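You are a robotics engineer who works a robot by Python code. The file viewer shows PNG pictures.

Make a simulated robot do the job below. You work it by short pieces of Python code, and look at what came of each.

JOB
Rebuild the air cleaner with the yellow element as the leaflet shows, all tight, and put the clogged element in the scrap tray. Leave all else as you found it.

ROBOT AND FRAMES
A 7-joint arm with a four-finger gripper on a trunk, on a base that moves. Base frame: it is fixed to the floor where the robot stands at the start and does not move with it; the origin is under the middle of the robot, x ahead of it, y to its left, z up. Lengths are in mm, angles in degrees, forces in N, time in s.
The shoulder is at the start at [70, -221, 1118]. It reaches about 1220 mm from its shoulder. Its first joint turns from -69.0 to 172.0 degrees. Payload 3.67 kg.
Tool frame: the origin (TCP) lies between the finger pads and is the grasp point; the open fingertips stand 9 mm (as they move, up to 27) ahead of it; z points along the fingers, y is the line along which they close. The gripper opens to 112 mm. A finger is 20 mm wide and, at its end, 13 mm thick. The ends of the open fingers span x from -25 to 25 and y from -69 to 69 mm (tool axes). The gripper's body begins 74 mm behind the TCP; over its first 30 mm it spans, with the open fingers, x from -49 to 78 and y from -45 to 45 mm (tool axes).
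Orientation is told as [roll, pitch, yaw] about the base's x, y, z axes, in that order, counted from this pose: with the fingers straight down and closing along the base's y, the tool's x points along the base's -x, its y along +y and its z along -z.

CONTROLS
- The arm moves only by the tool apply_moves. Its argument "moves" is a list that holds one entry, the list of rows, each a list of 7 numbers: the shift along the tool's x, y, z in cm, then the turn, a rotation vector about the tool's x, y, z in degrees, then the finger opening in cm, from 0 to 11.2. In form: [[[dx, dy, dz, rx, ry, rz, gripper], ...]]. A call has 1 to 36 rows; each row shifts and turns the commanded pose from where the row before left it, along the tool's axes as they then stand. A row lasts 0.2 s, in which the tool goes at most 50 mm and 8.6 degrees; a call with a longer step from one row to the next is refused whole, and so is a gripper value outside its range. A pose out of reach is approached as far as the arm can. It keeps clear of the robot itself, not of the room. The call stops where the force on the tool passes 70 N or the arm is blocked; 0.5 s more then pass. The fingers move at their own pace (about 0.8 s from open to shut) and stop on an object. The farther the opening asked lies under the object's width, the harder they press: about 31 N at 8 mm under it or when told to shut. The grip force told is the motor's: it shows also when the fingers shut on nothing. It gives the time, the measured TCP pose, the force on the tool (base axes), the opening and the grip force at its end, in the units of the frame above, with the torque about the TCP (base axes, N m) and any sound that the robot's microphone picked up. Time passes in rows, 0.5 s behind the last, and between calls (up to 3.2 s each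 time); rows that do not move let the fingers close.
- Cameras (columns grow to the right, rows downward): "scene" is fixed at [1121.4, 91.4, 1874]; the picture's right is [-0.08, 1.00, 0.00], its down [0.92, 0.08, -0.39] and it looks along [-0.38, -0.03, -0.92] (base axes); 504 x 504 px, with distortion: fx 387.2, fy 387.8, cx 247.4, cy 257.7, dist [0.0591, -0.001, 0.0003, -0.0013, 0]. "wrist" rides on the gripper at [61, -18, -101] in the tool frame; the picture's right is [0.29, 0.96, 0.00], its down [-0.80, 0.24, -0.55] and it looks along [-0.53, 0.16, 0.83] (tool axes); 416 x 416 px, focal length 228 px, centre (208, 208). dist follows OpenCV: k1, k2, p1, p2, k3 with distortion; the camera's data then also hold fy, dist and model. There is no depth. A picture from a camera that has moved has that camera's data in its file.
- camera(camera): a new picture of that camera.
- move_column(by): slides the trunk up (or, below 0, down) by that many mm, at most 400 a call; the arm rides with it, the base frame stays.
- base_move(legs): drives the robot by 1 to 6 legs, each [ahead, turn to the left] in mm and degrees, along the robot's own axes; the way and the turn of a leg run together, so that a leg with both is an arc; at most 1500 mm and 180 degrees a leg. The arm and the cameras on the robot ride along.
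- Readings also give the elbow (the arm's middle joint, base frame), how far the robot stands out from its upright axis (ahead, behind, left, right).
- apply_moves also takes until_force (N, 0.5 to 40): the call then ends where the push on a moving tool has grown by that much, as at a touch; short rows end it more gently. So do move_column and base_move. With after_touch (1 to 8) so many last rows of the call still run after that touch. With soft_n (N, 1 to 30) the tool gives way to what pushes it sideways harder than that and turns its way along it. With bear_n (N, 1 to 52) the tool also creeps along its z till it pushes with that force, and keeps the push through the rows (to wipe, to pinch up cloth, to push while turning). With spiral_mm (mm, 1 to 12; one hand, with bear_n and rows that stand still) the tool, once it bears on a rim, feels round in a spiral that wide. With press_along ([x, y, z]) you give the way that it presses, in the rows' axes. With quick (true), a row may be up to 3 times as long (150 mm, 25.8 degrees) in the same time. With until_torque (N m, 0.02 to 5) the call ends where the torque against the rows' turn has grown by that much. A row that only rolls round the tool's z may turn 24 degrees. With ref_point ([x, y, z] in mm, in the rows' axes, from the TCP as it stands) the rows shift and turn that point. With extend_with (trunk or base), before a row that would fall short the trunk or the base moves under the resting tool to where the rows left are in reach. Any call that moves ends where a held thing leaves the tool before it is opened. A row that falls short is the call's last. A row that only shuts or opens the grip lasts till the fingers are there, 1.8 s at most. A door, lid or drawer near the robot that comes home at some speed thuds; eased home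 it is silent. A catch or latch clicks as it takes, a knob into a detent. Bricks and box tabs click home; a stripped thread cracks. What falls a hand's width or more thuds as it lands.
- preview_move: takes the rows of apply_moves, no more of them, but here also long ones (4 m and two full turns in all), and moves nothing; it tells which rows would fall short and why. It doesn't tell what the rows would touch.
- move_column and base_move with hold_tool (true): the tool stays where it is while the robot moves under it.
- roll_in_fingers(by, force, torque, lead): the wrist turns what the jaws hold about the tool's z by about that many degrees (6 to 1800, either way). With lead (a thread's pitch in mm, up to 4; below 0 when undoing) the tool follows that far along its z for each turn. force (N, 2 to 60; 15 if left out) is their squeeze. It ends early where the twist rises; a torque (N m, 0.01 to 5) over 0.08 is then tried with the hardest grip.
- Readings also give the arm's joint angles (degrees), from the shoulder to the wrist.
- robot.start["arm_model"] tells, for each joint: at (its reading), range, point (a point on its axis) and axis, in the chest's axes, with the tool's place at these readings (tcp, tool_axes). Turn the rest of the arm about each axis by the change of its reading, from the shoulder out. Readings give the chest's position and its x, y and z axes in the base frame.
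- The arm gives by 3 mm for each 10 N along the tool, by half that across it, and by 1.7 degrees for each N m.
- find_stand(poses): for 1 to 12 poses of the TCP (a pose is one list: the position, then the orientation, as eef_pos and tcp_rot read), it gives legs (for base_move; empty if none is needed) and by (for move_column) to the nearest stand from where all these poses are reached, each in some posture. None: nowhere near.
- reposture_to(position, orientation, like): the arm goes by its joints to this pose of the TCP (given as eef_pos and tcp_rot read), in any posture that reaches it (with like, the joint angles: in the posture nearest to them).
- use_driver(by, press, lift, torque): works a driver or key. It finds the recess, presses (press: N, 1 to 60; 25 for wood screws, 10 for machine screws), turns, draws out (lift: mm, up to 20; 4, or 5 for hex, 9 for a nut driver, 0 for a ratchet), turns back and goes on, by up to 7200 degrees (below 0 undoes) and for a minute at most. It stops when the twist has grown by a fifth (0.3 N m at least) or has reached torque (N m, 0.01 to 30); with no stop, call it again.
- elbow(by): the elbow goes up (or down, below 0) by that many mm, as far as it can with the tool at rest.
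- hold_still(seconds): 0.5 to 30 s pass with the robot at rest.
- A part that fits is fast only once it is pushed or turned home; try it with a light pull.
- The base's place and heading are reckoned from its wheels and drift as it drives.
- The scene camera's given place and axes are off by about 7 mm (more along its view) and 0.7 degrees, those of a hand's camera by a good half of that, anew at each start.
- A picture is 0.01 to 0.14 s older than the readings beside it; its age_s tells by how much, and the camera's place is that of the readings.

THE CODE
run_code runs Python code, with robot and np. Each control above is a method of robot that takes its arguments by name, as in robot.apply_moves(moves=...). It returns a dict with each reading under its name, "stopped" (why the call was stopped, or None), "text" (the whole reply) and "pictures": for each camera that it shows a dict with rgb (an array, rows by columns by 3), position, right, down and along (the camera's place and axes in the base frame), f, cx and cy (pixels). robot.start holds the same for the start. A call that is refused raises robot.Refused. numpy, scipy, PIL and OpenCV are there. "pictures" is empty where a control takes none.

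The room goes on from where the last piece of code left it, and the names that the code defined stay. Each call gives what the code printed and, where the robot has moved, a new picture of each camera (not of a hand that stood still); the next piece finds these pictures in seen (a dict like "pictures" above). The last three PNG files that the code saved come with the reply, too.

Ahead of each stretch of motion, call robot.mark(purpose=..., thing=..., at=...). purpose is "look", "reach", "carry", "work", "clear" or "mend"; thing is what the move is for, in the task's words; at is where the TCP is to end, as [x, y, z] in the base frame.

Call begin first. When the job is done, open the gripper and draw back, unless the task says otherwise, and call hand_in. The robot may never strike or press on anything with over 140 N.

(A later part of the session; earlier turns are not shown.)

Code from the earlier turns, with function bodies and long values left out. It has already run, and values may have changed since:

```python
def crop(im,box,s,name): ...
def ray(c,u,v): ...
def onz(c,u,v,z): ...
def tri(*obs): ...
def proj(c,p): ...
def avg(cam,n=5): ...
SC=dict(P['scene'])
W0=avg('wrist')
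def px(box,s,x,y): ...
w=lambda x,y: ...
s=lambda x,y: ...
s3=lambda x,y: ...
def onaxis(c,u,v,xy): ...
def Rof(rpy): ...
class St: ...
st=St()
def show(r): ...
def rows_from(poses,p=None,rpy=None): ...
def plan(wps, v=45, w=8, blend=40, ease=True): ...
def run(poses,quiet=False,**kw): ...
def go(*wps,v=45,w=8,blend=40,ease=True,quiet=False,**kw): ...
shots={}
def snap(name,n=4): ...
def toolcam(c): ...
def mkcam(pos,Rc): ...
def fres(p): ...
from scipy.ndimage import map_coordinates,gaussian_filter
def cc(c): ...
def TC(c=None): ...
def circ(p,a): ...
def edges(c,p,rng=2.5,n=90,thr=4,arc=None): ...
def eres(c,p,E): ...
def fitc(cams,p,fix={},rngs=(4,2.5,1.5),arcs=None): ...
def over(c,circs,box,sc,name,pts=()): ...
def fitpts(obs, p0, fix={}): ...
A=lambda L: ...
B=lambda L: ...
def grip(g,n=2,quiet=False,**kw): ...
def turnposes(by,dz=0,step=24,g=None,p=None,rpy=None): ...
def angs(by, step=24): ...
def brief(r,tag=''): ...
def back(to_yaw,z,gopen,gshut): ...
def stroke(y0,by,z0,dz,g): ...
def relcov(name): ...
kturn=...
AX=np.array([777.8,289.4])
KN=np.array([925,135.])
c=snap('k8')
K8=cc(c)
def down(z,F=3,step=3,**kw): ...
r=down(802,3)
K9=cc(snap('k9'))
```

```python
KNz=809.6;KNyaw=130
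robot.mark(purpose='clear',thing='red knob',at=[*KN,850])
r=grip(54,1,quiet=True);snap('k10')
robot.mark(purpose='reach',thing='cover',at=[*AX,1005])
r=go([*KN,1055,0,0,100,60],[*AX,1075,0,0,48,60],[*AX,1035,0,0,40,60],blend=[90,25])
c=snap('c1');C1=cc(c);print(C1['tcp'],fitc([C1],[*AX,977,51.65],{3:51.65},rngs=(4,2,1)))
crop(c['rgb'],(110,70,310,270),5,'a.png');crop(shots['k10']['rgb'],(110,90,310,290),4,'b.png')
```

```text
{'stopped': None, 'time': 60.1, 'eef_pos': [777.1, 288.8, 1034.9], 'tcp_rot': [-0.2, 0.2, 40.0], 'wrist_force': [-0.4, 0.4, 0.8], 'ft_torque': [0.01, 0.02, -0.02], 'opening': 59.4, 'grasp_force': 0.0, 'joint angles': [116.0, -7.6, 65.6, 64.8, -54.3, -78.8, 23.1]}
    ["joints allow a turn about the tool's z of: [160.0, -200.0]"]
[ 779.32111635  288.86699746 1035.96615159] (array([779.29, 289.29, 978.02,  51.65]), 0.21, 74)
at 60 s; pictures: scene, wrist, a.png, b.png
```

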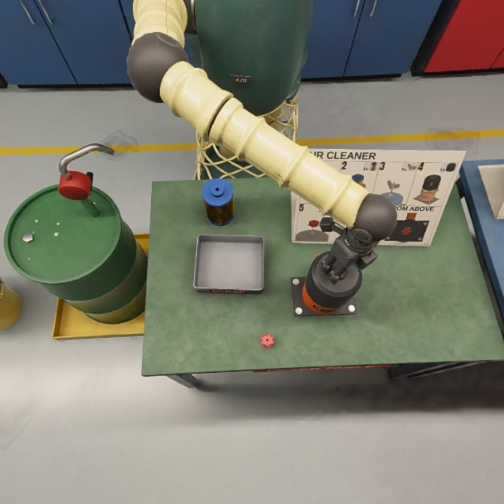

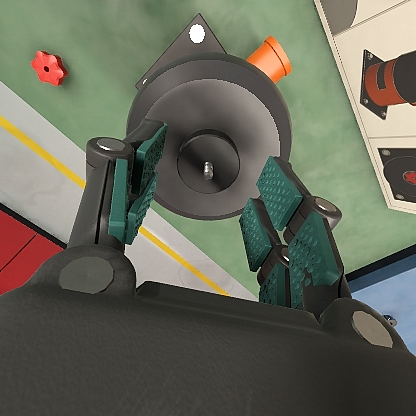

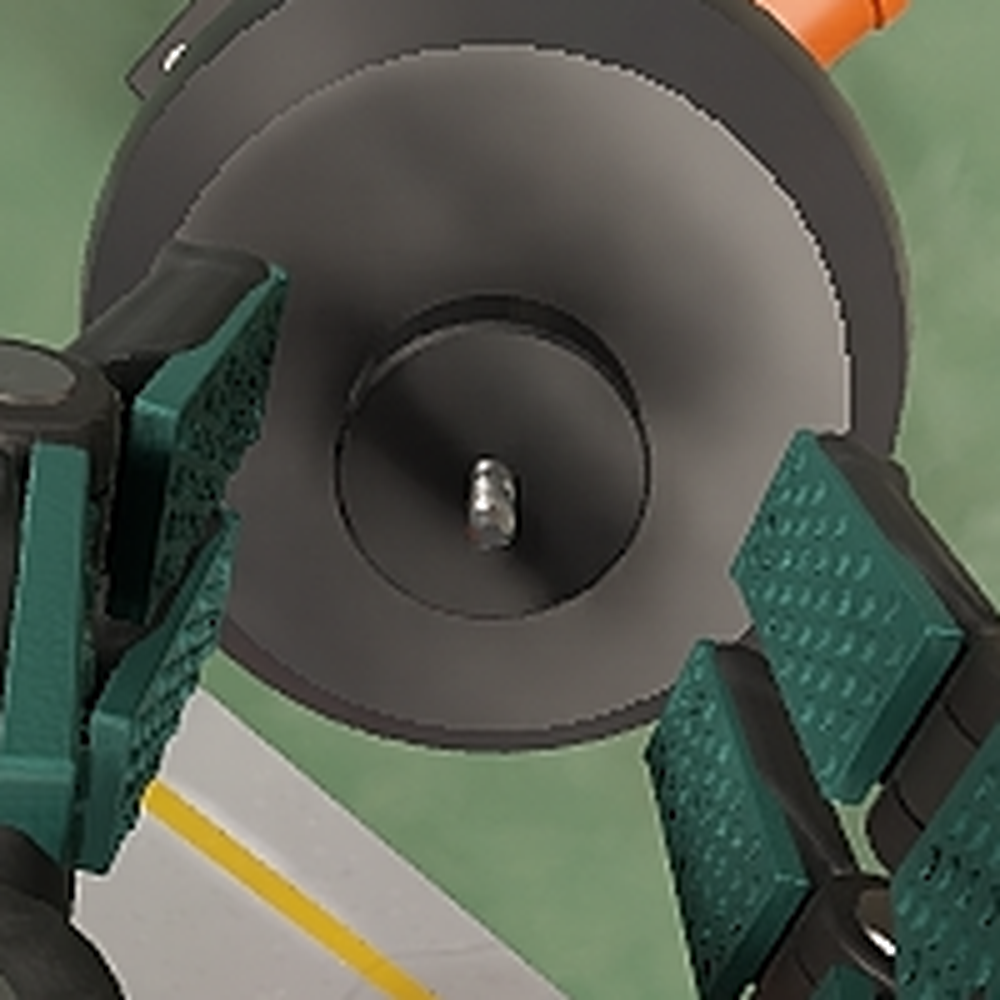

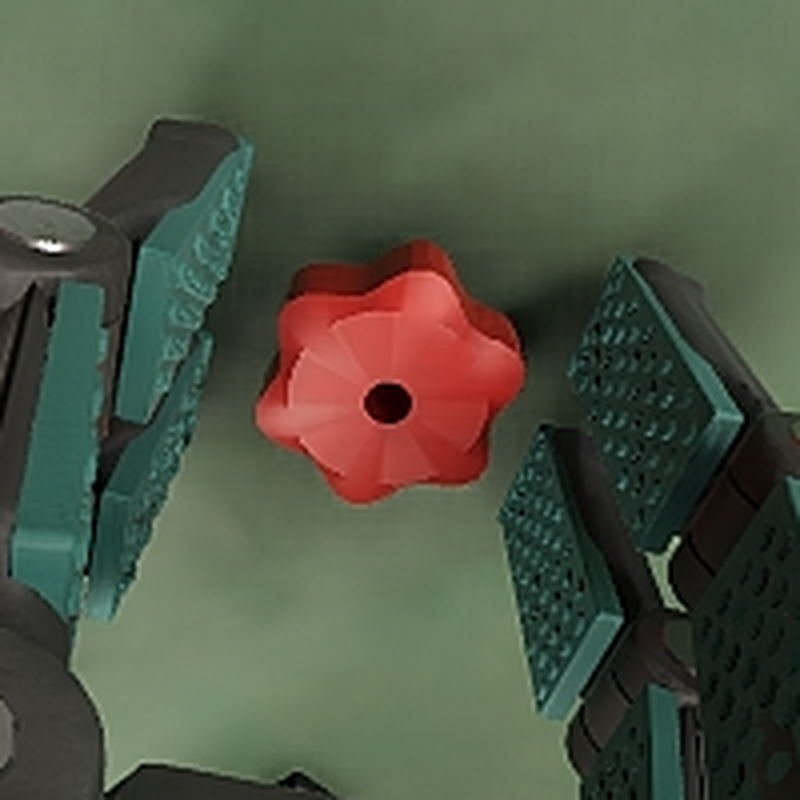

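```python
def tipz(uv,x):
    o,d=ray(TC(),*uv);return (o+d*(x-o[0])/d[0]).round(1)
print(tipz(px((110,70),5,800,431),24.66),tipz(px((110,70),5,287,275),24.66),tipz(px((110,90),5,690,291),24.66),tipz(px((110,90),5,412,205),24.66))
print('stud top',onaxis(C1,*px((110,70),5,492,530),(779.29,289.29)),fitc([C1],[779.3,289.3,989,21.2],{0:779.29,1:289.29},rngs=(1.5,1)))
r=go([*AX,1005.2,0,0,40,54],v=20)
r=grip(30,1)
c=snap('c2');C2=cc(c);print(fitc([TC(c)],[0,0,28,51.65],{3:51.65},rngs=(4,2,1)))
crop(c['rgb'],(90,50,330,290),4,'a.png')
```

```text
[24.7 30.  24.4] [ 24.7 -30.1  23.9] [24.7 16.7 26.8] [ 24.7 -16.5  26.9]
stud top (array([ 779.3,  289.3, 1006.2]), np.float64(146.3)) (array([779.29, 289.29, 990.87,  21.87]), 0.12, 60)
{'stopped': None, 'time': 61.3, 'eef_pos': [777.8, 289.0, 1005.5], 'tcp_rot': [0.0, 0.1, 40.0], 'wrist_force': [0.3, 0.1, 0.1], 'ft_torque': [0.06, 0.0, 0.02], 'opening': 53.7, 'grasp_force': 0.0, 'joint angles': [114.8, -7.7, 64.2, 65.9, -54.6, -76.3, 23.4]}
    ["joints allow a turn about the tool's z of: [160.0, -200.0]"]
{'stopped': None, 'time': 61.9, 'eef_pos': [777.0, 289.1, 1004.4], 'tcp_rot': [-0.1, 0.1, 40.0], 'wrist_force': [-0.7, -0.6, 0.7], 'ft_torque': [0.01, -0.03, -0.03], 'opening': 41.2, 'grasp_force': 30.7, 'joint angles': [114.9, -7.7, 64.1, 66.0, -54.6, -76.3, 23.5]}
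    ['mean force: [-0.14, 0.02, 1.21]', "joints allow a turn about the tool's z of: [160.0, -200.0]"]
(array([-0.34, -0.06, 28.24, 51.65]), 0.18, 67)
at 62 s; pictures: scene, wrist, a.png
```

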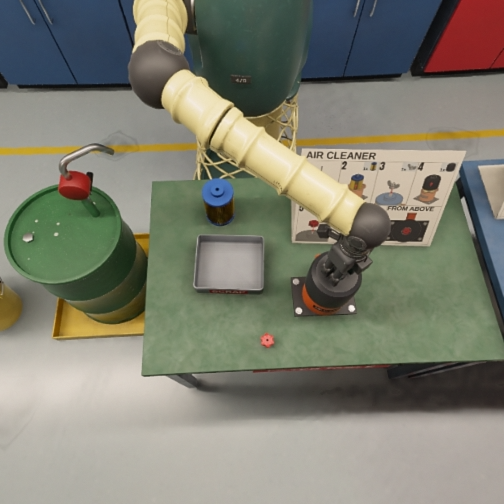

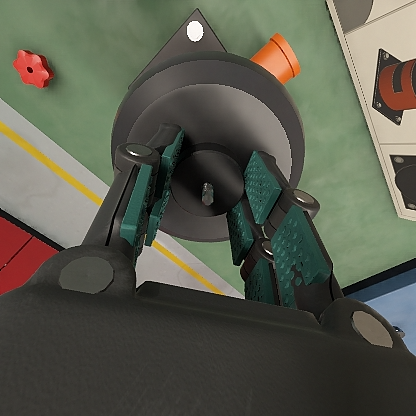

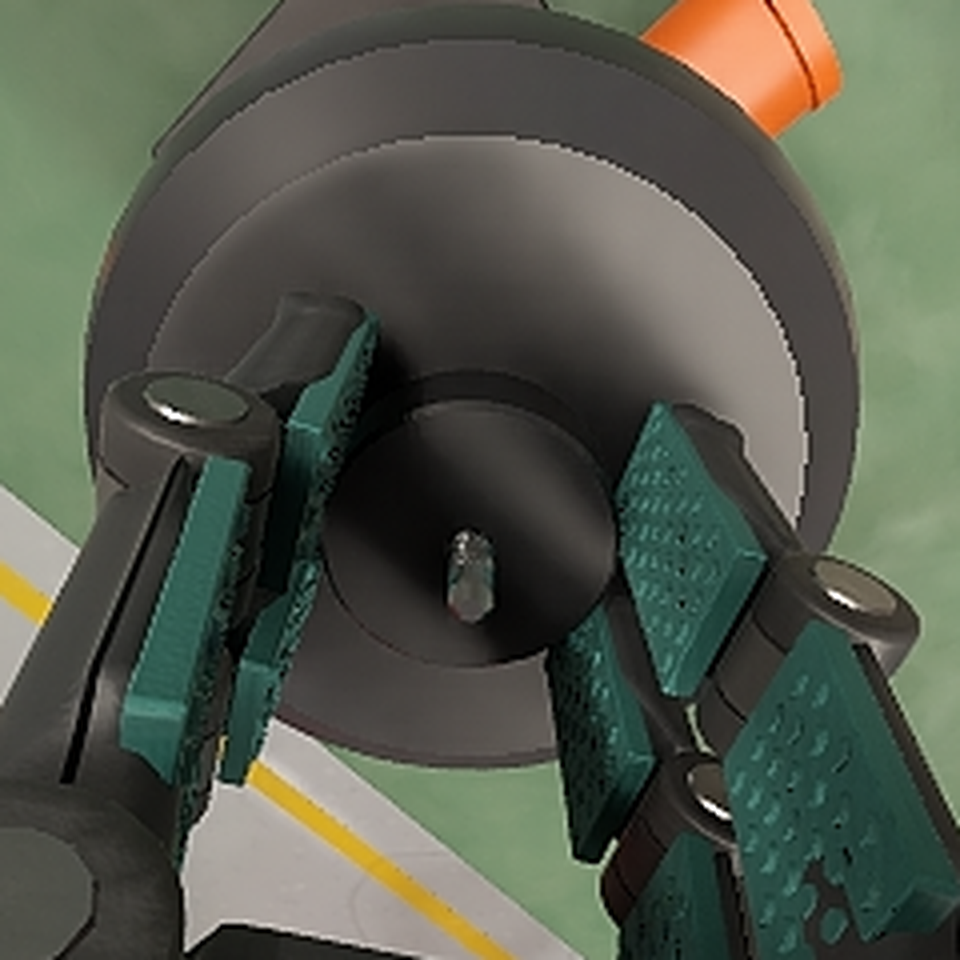

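```python
CV=np.array([908,-45.])
robot.mark(purpose='carry',thing='cover',at=[*CV,902])
ps=[np.r_[AX,z,0,0,40,30] for z in (1007,1011,1018,1028,1045,1070,1100,1128,1148,1158)]
r=run(ps)
c=snap('c3');C3=cc(c);print(fitc([TC(c)],[0,0,28,51.65],{3:51.65},rngs=(4,2,1)))
crop(c['rgb'],(90,50,330,290),4,'a.png');S1=avg('scene');crop(S1['rgb'],(270,190,430,330),7,'b.png')
```

```text
{'stopped': None, 'time': 64.3, 'eef_pos': [778.0, 289.2, 1157.8], 'tcp_rot': [0.0, 0.1, 40.0], 'wrist_force': [0.0, 0.4, -2.2], 'ft_torque': [0.04, -0.03, -0.03], 'opening': 41.2, 'grasp_force': 31.1, 'joint angles': [121.2, -8.4, 69.8, 57.9, -50.9, -87.8, 19.8]}
    ["joints allow a turn about the tool's z of: [160.0, -200.0]"]
(array([-0.33, -0.06, 28.24, 51.65]), 0.16, 68)
at 64 s; pictures: scene, wrist, a.png, b.png
```

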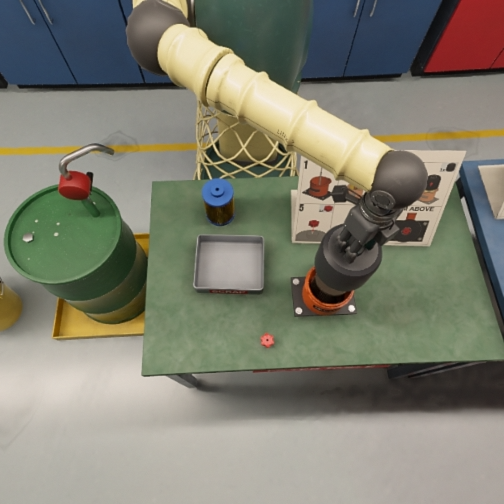

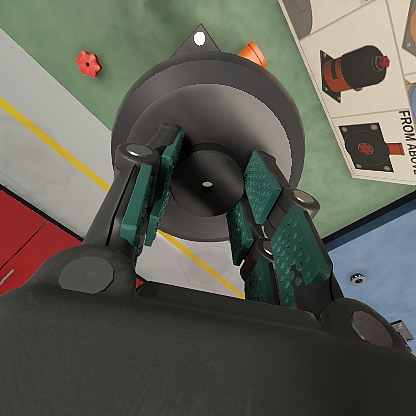

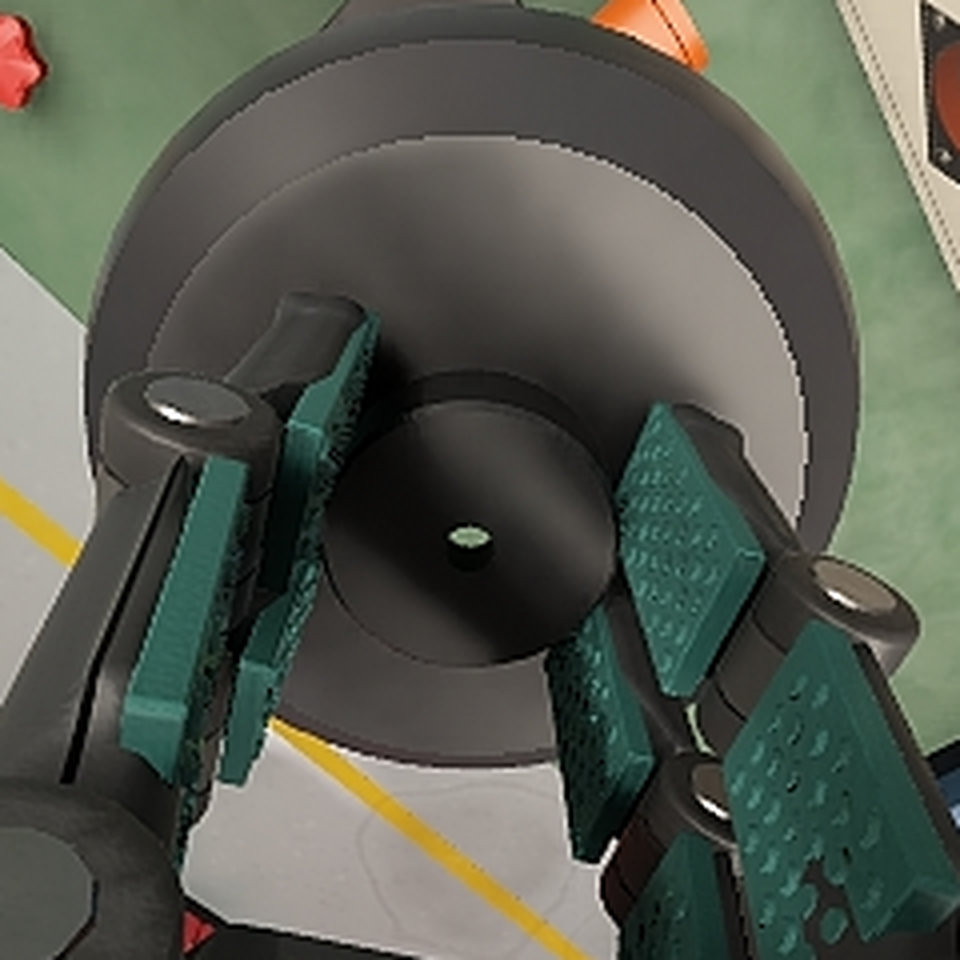

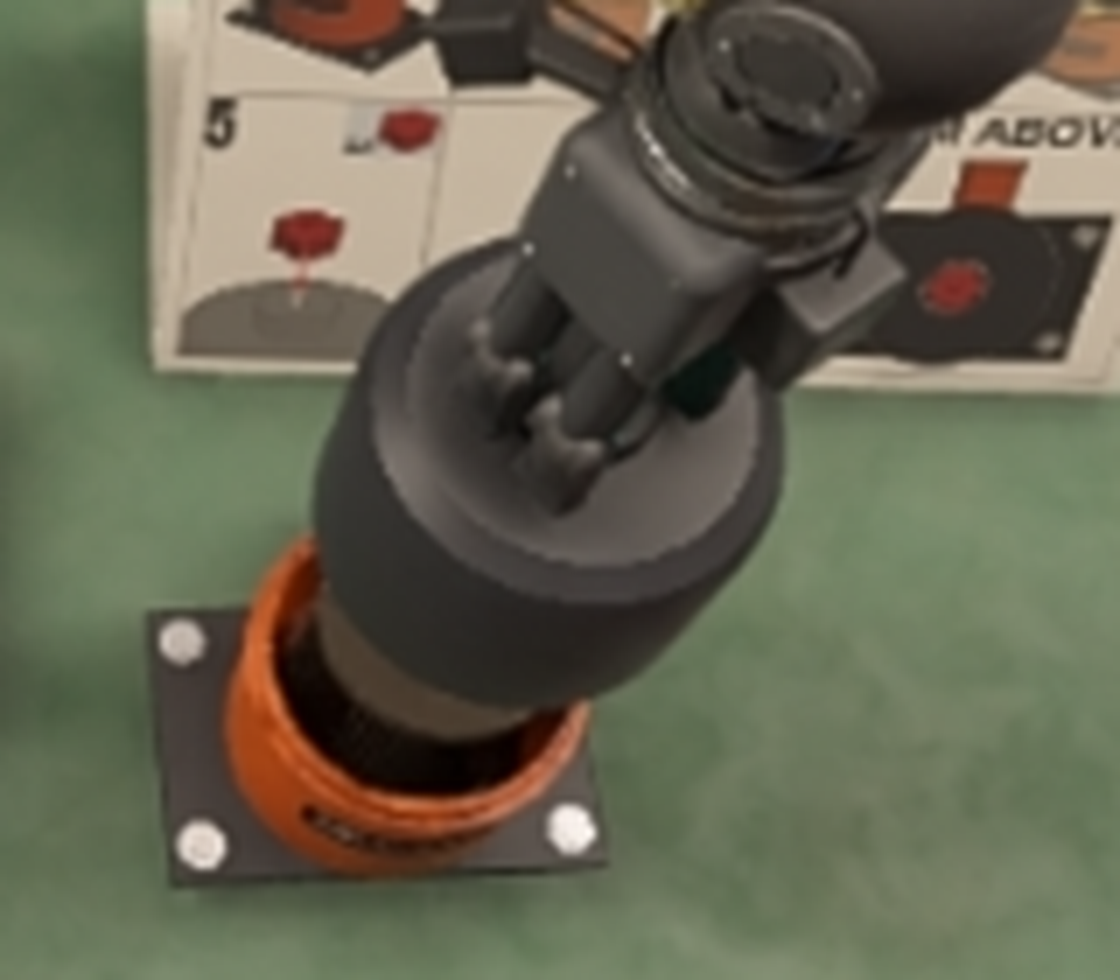

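```python
Sx=lambda L:(S1,[px((270,190),7,*q) for q in L])
p1,e=fitpts([Sx([(375,400),(410,510),(500,583),(600,603),(720,572),(782,470)])],[768,282,1130,61.6],{3:61.6});print(p1,e)
p1,e=fitpts([Sx([(375,400),(410,510),(500,583),(600,603),(720,572),(782,470)])],[768,282,1130,61.6],{0:769,1:282});print(p1,e)
p2,e=fitpts([Sx([(315,520),(350,615),(430,685),(520,708),(600,695)])],[768,282,1040,65],{0:769,1:282});print(p2,e)
p3,e=fitpts([Sx([(245,640),(280,745),(350,800),(430,818),(520,797),(575,745),(290,555)])],[768,282,880,65],{0:769,1:282});print(p3,e)
p4,e=fitpts([Sx([(272,650),(300,730),(360,780),(430,797),(510,778),(555,740)])],[768,282,880,65],{0:769,1:282});print(p4,e)
```

```text
[ 768.05  285.6  1120.09   61.6 ] [-0.2  0.4  0.1 -0.9  0.8 -0.3]
[ 769.    282.   1128.98   62.67] [-3.2 -0.6  0.8  0.7  2.3 -0. ]
[ 769.    282.   1035.13   64.13] [-1.5 -1.2  0.3  1.   1.5]
[769.   282.   893.96  64.04] [ 2.7  1.3 -0.5 -1.7 -1.   0.4 -1. ]
[769.   282.   900.13  56.78] [ 0.5  0.6  0.1 -0.7 -0.8  0.2]
at 64 s; pictures: none, as the robot has not moved
```

```python
r=go([810,205,1163,0,0,36,30],[*CV,1080,0,0,20,30],[*CV,918,0,0,20,30],blend=[40,70],v=42)
r=down(885,4)
c=snap('c4');print(cc(c)['tcp'],fitc([TC(c)],[0,0,28,51.65],{3:51.65},rngs=(4,2,1)))
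```

```text
{'stopped': None, 'time': 67.9, 'eef_pos': [907.2, -44.5, 917.8], 'tcp_rot': [0.2, 0.2, 20.4], 'wrist_force': [-0.8, 0.2, -1.9], 'ft_torque': [-0.01, -0.01, 0.02], 'opening': 41.2, 'grasp_force': 30.9, 'joint angles': [110.1, 16.6, 55.6, 71.2, -61.1, -71.4, 23.5]}
    ["joints allow a turn about the tool's z of: [190.0, -200.0]"]
{'stopped': "stopped in row 6: the force on the tool changed by as much as was asked; the commanded pose now lies on the row's line, as far along as the tool got", 'time': 69.6, 'eef_pos': [908.8, -46.0, 904.5], 'tcp_rot': [0.1, 0.2, 20.4], 'wrist_force': [-0.7, 0.0, -1.5], 'ft_torque': [-0.06, 0.0, -0.01], 'opening': 41.2, 'grasp_force': 30.8, 'joint angles': [109.6, 16.4, 54.9, 71.2, -61.1, -70.5, 23.4]}
    ["joints allow a turn about the tool's z of: [190.0, -200.0]", "stopped in row 6: the force on the tool changed by as much as was asked; the commanded pose now lies on the row's line, as far along as the tool got"]
[908.53643916 -45.83315708 904.75546524] (array([-0.34, -0.06, 28.25, 51.65]), 0.18, 67)
at 70 s; pictures: scene, wrist
```

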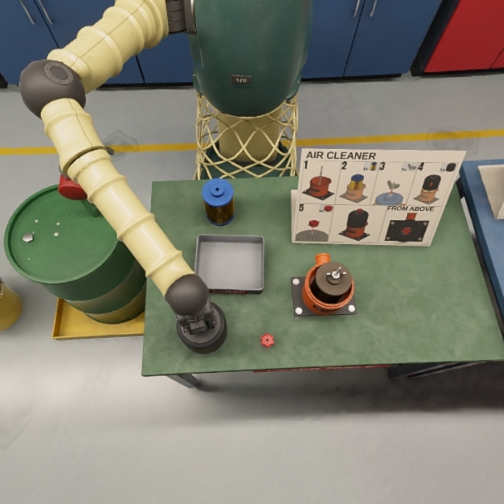

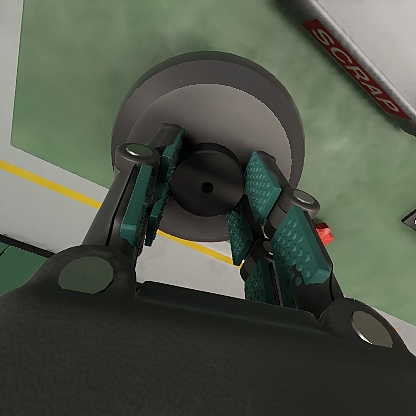

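```python
CVz=904.5;CVyaw=20
print(st.last['elbow'])
S2=avg('scene');crop(S2['rgb'],(300,245,370,315),13,'a.png');crop(S1['rgb'],(0,120,170,330),5,'b.png')
p,e=fitpts([(SC,[(5,240),(65,183),(121,222),(55,284)]),(cc(W0),[(110,87),(40,55),(186,0)])],[500,-600,880,290]);print(p,e)
b=onz(SC,97,213,p[2]);print(b,onaxis(SC,75,185,b),onaxis(SC,63,160,b));zz=onaxis(SC,63,160,b)[0][2];print(onz(SC,108,149,zz))
```

```text
[553.1, -337.3, 1271.9]
[ 559.54 -597.82  646.8   195.68] [-4.1  0.5 -0.1  1.2 -4.8  6.3  1. ]
[ 481.55982546 -500.06796859  646.8       ] (array([ 483.8, -502.5,  827.5]), np.float64(1361.8)) (array([ 473.9, -491.5,  941.1]), np.float64(1276.5))
[ 423.71079818 -373.93950752  941.1       ]
at 70 s; pictures: a.png, b.png
```

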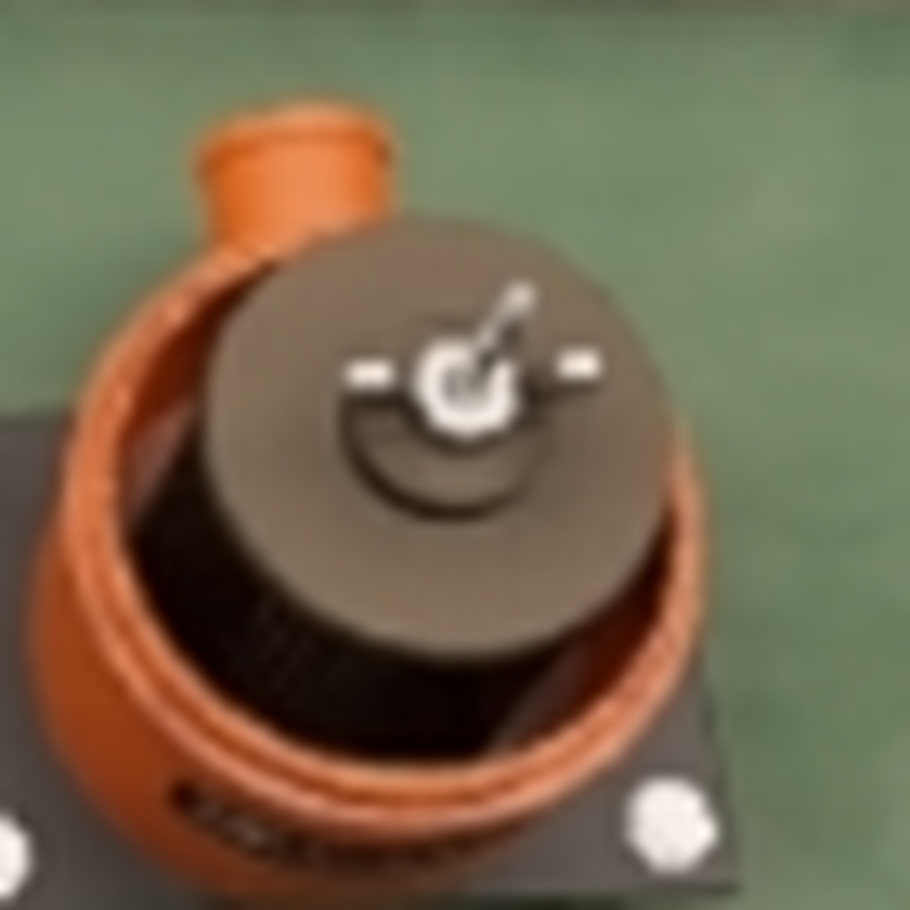

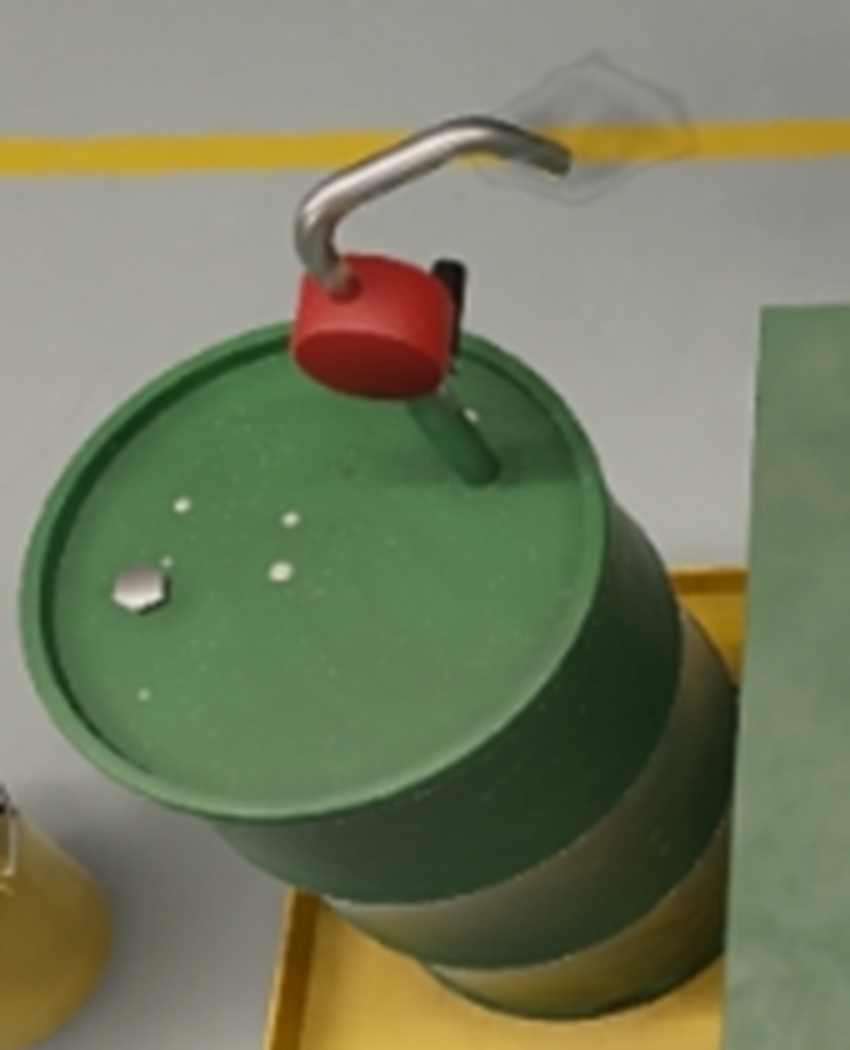

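```python
robot.mark(purpose='clear',thing='cover',at=[*CV,950])
r=grip(58,1,quiet=True);snap('c5')
robot.mark(purpose='reach',thing='wing nut',at=[*AX,985])
r=go([*CV,975,0,0,14,58],[800,232,1065,0,0,-38,44],[*AX,1045,0,0,-48,44],blend=[40,30])
c=snap('n1');N1=cc(c);print(N1['tcp'])
crop(c['rgb'],(150,70,270,190),8,'a.png')
```

```text
{'stopped': None, 'time': 73.2, 'eef_pos': [776.5, 288.8, 1044.2], 'tcp_rot': [-0.2, -0.1, -47.7], 'wrist_force': [0.5, -0.3, 1.1], 'ft_torque': [0.01, -0.02, -0.02], 'opening': 44.7, 'grasp_force': 0.0, 'joint angles': [123.2, -11.3, 54.2, 64.7, -40.0, -73.3, 104.9]}
    ["joints allow a turn about the tool's z of: [70.0, -290.0]"]
[ 777.97990335  287.88962939 1044.75928991]
at 73 s; pictures: scene, wrist, a.png
```

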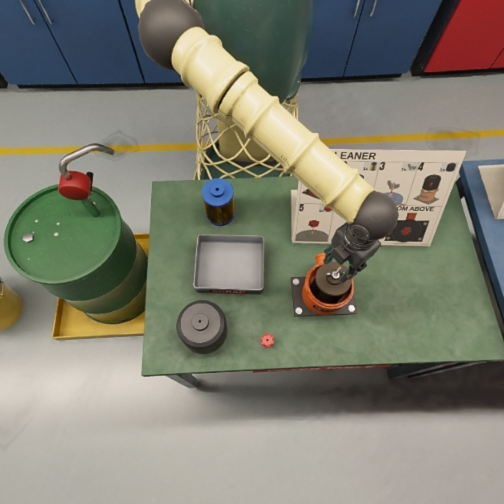

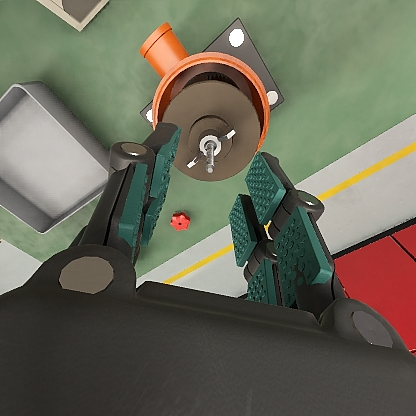

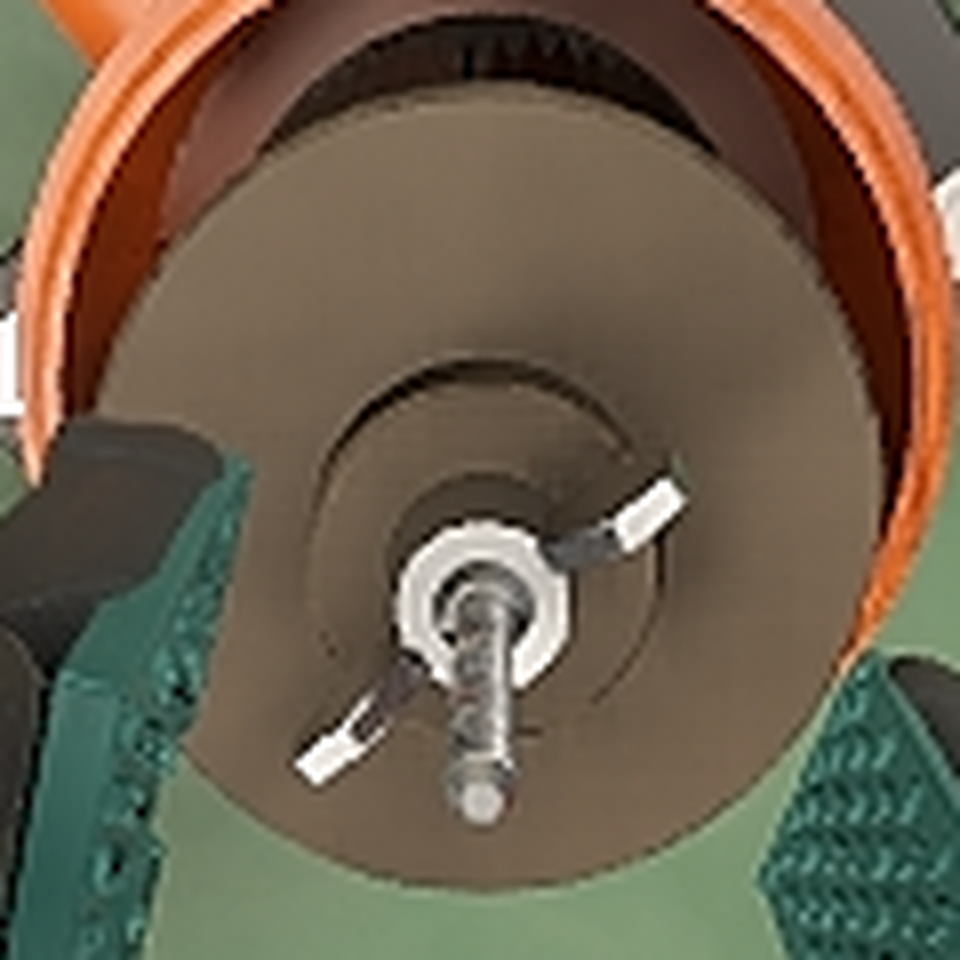

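```python
Nn=lambda L:(N1,[px((150,70),8,*q) for q in L]);n_=lambda x,y:(N1,*px((150,70),8,x,y))
stud=onz(*n_(482,801),1005.5);print('stud',stud)
ax=stud[:2]
fx={0:ax[0],1:ax[1]}
print('hub',fitpts([Nn([(485,520),(397,607),(572,605),(430,678),(545,672)])],[0,0,955,9],fx))
print('hubbase',fitpts([Nn([(485,473),(395,530),(560,505)])],[0,0,945,9],fx))
print('boss',fitpts([Nn([(485,383),(310,560),(660,580),(600,700),(330,650),(530,735)])],[0,0,945,19],fx))
print('eltop',fitpts([Nn([(490,100),(886,500),(480,893),(105,400),(250,810),(760,780)])],[0,0,935,45],fx))
for z in (960,964,968,972):
    a,b=onz(*n_(677,486),z),onz(*n_(304,776),z);a2,b2=onz(*n_(619,538),z),onz(*n_(352,738),z)
    print(z,((a+b)/2)[:2]-ax,np.linalg.norm(a-b),np.linalg.norm(a2-b2),np.degrees(np.arctan2(*(a-b)[1::-1])),np.linalg.norm(onz(*n_(665,473),z)-onz(*n_(688,499),z)))
```

```text
stud [ 779.22948034  288.78295706 1005.5       ]
hub (array([779.23, 288.78, 957.26,   9.37]), array([ 0.1, -0.5,  0.2, -0.1,  0.3]))
hubbase (array([779.23, 288.78, 943.85,  10.83]), array([-0.1, -0.3,  0.4]))
boss (array([779.23, 288.78, 944.7 ,  19.78]), array([ 0.4, -0.7,  0.2,  0.4, -0.4,  0.2]))
eltop (array([779.23, 288.78, 933.29,  45.59]), array([-0.2,  1.2,  0. , -0.6, -0.8,  0.4]))
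960 [ 1.74054922 -0.95867222] 49.94457558792258 35.344504832688834 97.87609948115431 3.54884372677514
964 [ 0.52505747 -0.2457744 ] 48.87452869716661 34.5872598855384 97.87609948115437 3.4728108613254394
968 [-0.69043427  0.46712342] 47.80448180641063 33.830014938387976 97.8760994811543 3.396777995875863
972 [-1.90592602  1.18002124] 46.734434915654646 33.07276999123746 97.87609948115423 3.320745130426286
at 73 s; pictures: none, as the robot has not moved
```

```python
r=go([*AX,975,0,0,-82,32],v=20)
c=snap('n2');T=TC(c)
print(fitc([T],[0,0,41.7,45.6],{3:45.6},rngs=(4,2,1)))
over(T,[[0,0,41.7,45.6],[0,0,17.7,9.4],[0,0,30.3,19.8]],(120,90,320,290),5,'a.png',pts=[[0,0,-30.5]])
```

```text
{'stopped': None, 'time': 75.0, 'eef_pos': [777.1, 289.5, 975.4], 'tcp_rot': [0.0, 0.0, -82.1], 'wrist_force': [0.0, -0.2, -0.1], 'ft_torque': [-0.01, -0.01, -0.02], 'opening': 32.5, 'grasp_force': 0.1, 'joint angles': [122.9, -14.4, 46.5, 66.8, -34.6, -65.5, 136.9]}
    ["joints allow a turn about the tool's z of: [40.0, -320.0]"]
(array([ 0.66,  0.53, 42.  , 45.6 ]), 0.21, 62)
at 75 s; pictures: scene, wrist, a.png
```

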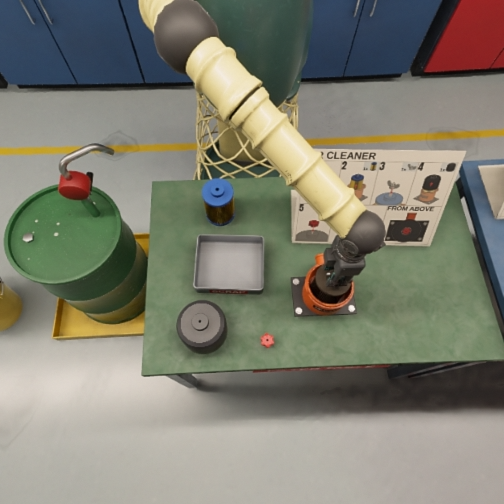

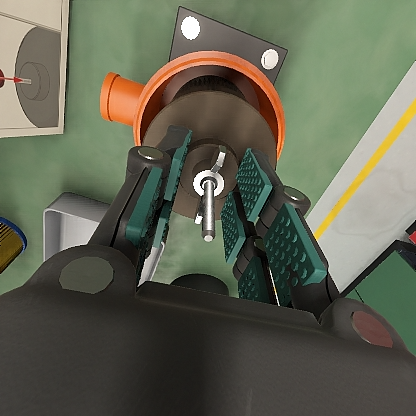

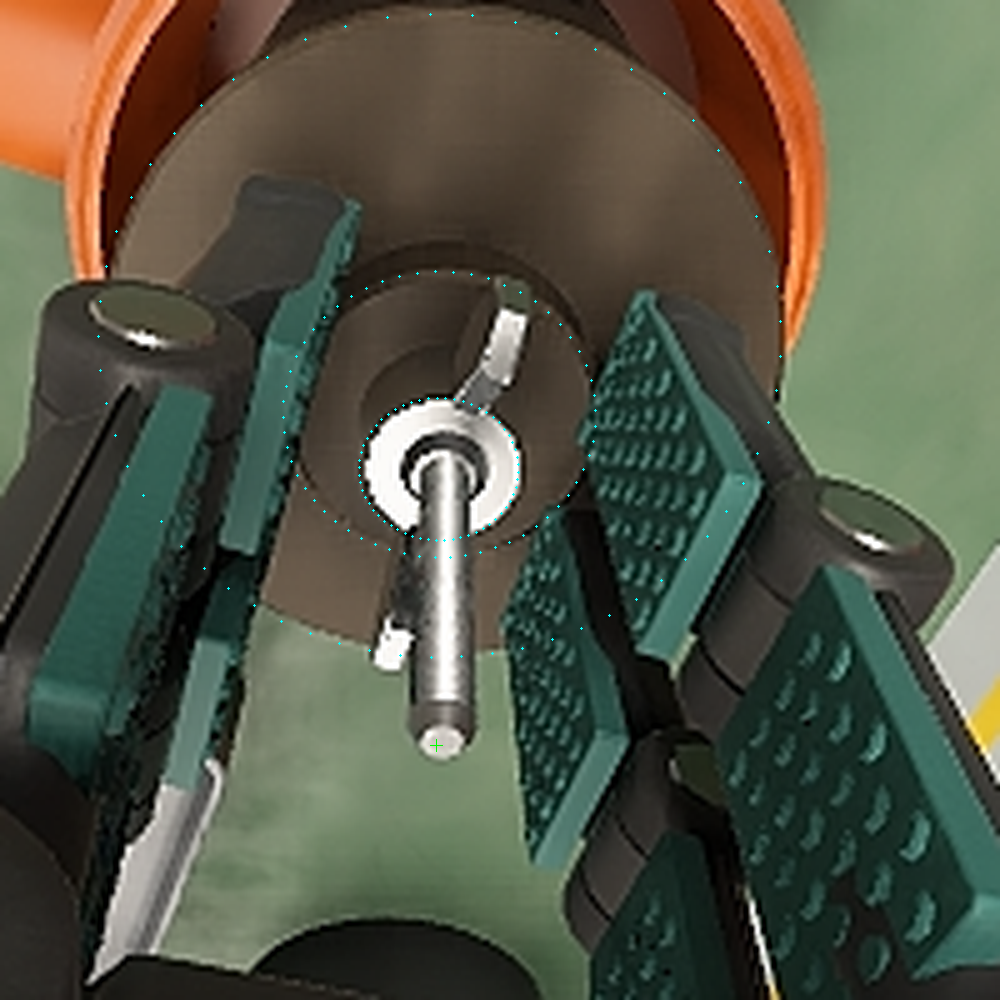

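```python
robot.mark(purpose='work',thing='wing nut',at=[*AX,975])
r=grip(6,1);c=snap('n3')
for a in (1.5,1.5,2,3):
    r=run([np.r_[st.p,st.rpy+[0,0,a],6]],quiet=True);brief(r)
    if abs(r['ft_torque'][2])<0.08: break
c=snap('n4');crop(shots['n3']['rgb'],(120,90,320,290),4,'a.png');crop(c['rgb'],(120,90,320,290),4,'b.png')
```

```text
{'stopped': None, 'time': 75.9, 'eef_pos': [777.8, 289.1, 975.6], 'tcp_rot': [0.1, 0.0, -82.1], 'wrist_force': [1.3, 1.1, 0.6], 'ft_torque': [0.02, 0.01, -0.03], 'opening': 17.0, 'grasp_force': 31.0, 'joint angles': [122.9, -14.4, 46.5, 66.8, -34.6, -65.4, 136.9]}
    ['mean force: [0.61, 0.56, 0.03]', "joints allow a turn about the tool's z of: [40.0, -320.0]"]
 None [777.7, 289.2, 975.7] [0.2, 0.1, -80.9] F [2.4, 1.8, 2.1] None T [0.04, -0.08, -0.15] o 17.0 31.1 []
 None [777.6, 289.2, 975.8] [0.3, 0.1, -79.2] F [2.8, 1.9, 1.7] None T [0.05, -0.09, -0.2] o 17.0 30.3 []
 None [777.8, 289.2, 976.0] [0.0, 0.2, -77.5] F [3.0, 1.8, 0.0] None T [0.03, -0.07, -0.27] o 17.0 30.3 []
 None [778.0, 289.1, 976.7] [0.2, 0.1, -74.5] F [-0.2, -1.2, 2.8] None T [-0.03, 0.0, -0.31] o 17.2 30.7 []
at 78 s; pictures: scene, wrist, a.png, b.png
```

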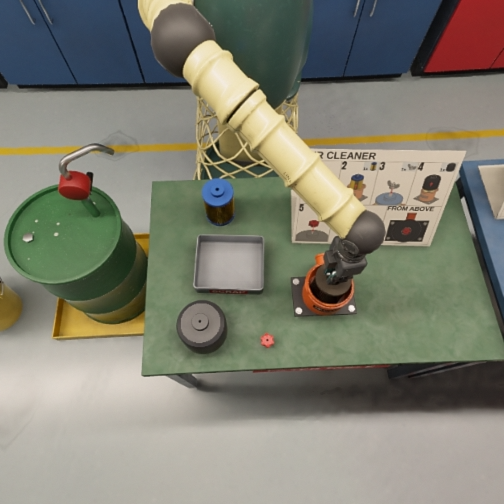

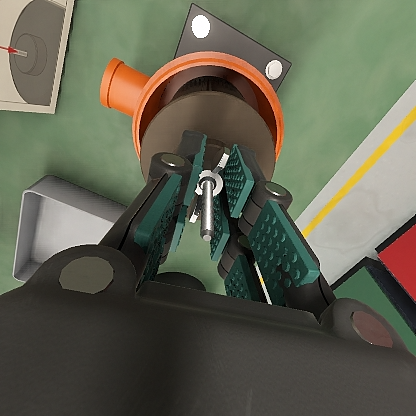

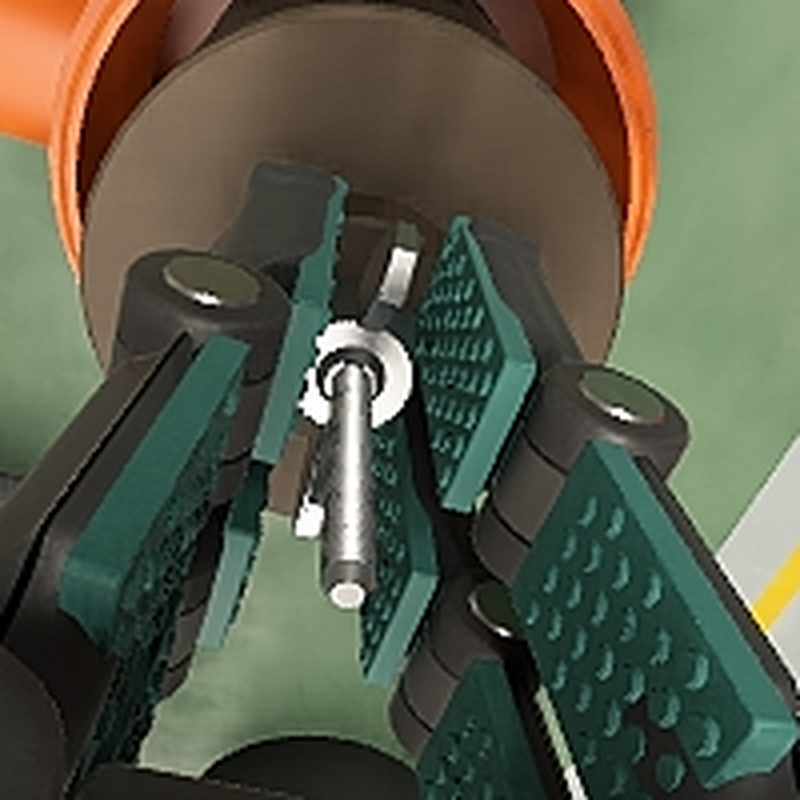

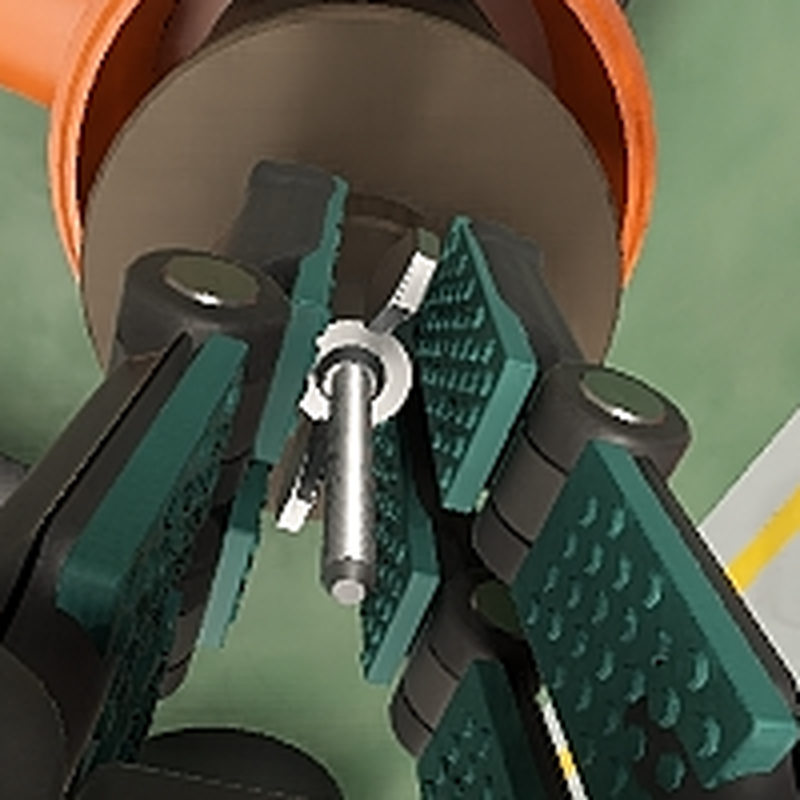

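```python
def wingang(c,zw):
    # direction of the wings in the tool frame from the bright wing tops
    T=TC(c);g=np.asarray(c['rgb'],float).min(2);best=[]
    A_=np.arange(-40,40,.5)
    for a in A_:
        rr=np.r_[np.linspace(18,23,6),-np.linspace(18,23,6)]
        uv=proj(T,np.c_[rr*np.cos(np.radians(a))+.3,rr*np.sin(np.radians(a))+.1,np.full(12,zw)])
        best.append(map_coordinates(gaussian_filter(g,1.2),[uv[:,1],uv[:,0]],order=1).mean())
    return A_[int(np.argmax(best))],round(max(best))
print(wingang(shots['n3'],9.3),wingang(shots['n4'],9.3))
for a in (11,5,8):
    r=run([np.r_[st.p,st.rpy+[0,0,a],6]],quiet=True);brief(r);c=snap('n5',2);print(wingang(c,9.3))
    if abs(r['ft_torque'][2])<0.25 or abs(r['ft_torque'][2])>1.5: break
crop(c['rgb'],(120,90,320,290),4,'a.png')
```

```text
(np.float64(0.0), 199) (np.float64(7.0), 205)
 None [778.0, 289.1, 976.8] [0.4, 0.1, -63.4] F [3.2, 1.6, 3.0] None T [-0.04, -0.04, -0.23] o 17.2 31.0 []
(np.float64(8.0), 204)
at 78 s; pictures: scene, wrist, a.png
```

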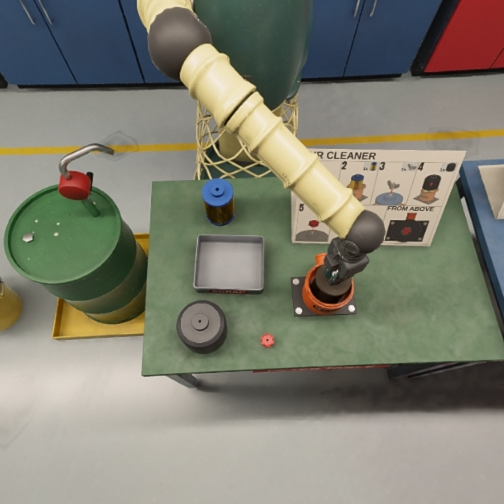

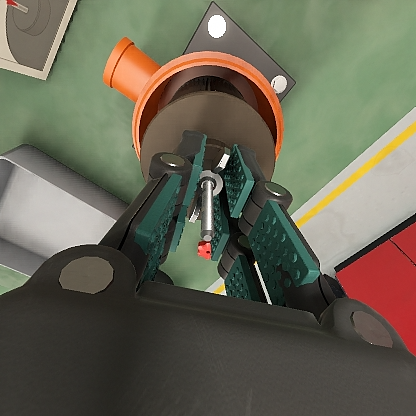

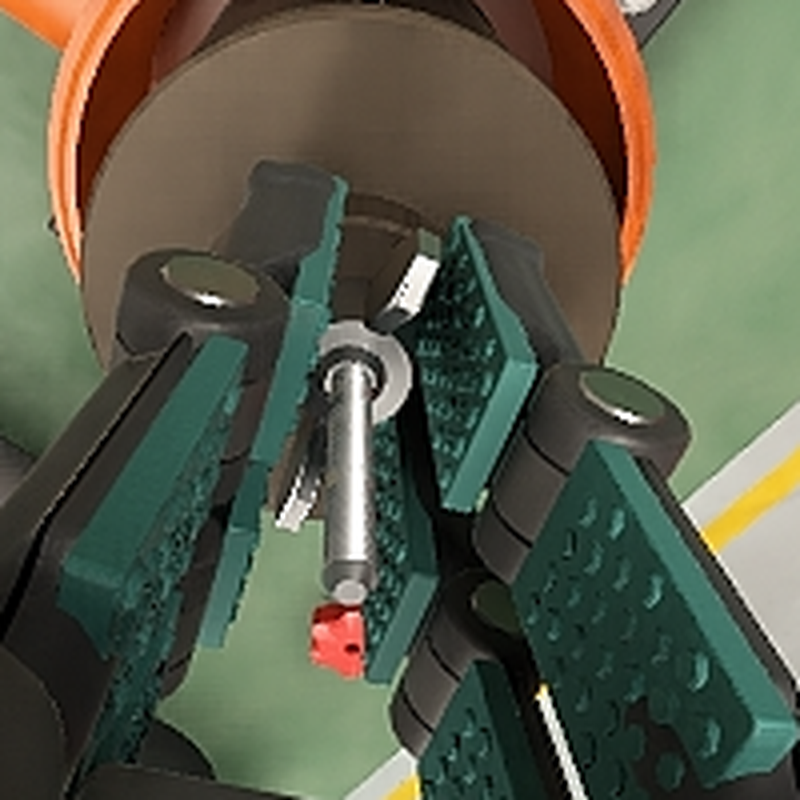

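```python
def relel(name,z=42):
    c=snap(name,2);return fitc([TC(c)],[0,0,z,45.6],{3:45.6},rngs=(4,2,1))[0][:3],c
y0=st.rpy[2]
r=run(stroke(y0,208-y0,975,0.75+2.0,6),quiet=True);nturn=208+82-8
e,c=relel('nb');brief(r,nturn);wa=wingang(c,9.3);print(e,wa)
yg=208-wa[0]-180
zn=975+nturn/360
ps=back(yg,zn,58,6)
r=run(ps,quiet=True);e0,c=relel('na');brief(r,'grip');print(e0,wingang(c,9.3))
r=run(stroke(yg,180,zn,0.5+2.5,6),quiet=True);nturn+=180
e,c=relel('nb');brief(r,nturn);wa=wingang(c,9.3);print(e,wa)
crop(shots['na']['rgb'],(120,90,320,290),4,'a.png');crop(c['rgb'],(120,90,320,290),4,'b.png')
```

```text
282 None [777.4, 290.2, 978.7] [0.2, 0.1, -151.7] F [1.6, 0.4, 1.6] None T [0.02, -0.08, -0.02] o 16.6 30.7 []
[ 0.17 -0.09 44.59] (np.float64(1.5), 89)
grip None [777.4, 289.5, 978.1] [-0.1, -0.2, 26.7] F [0.9, 0.9, 2.1] None T [0.01, -0.02, -0.03] o 16.7 29.8 []
[ 0.07 -0.07 43.35] (np.float64(0.5), 78)
462 None [777.4, 288.8, 978.7] [0.0, 0.3, -153.3] F [1.2, 1.5, -2.9] None T [0.06, -0.03, -0.03] o 16.4 28.5 []
[ 5.000e-02 -2.000e-02  4.456e+01] (np.float64(0.0), 70)
at 87 s; pictures: scene, wrist, a.png, b.png
```

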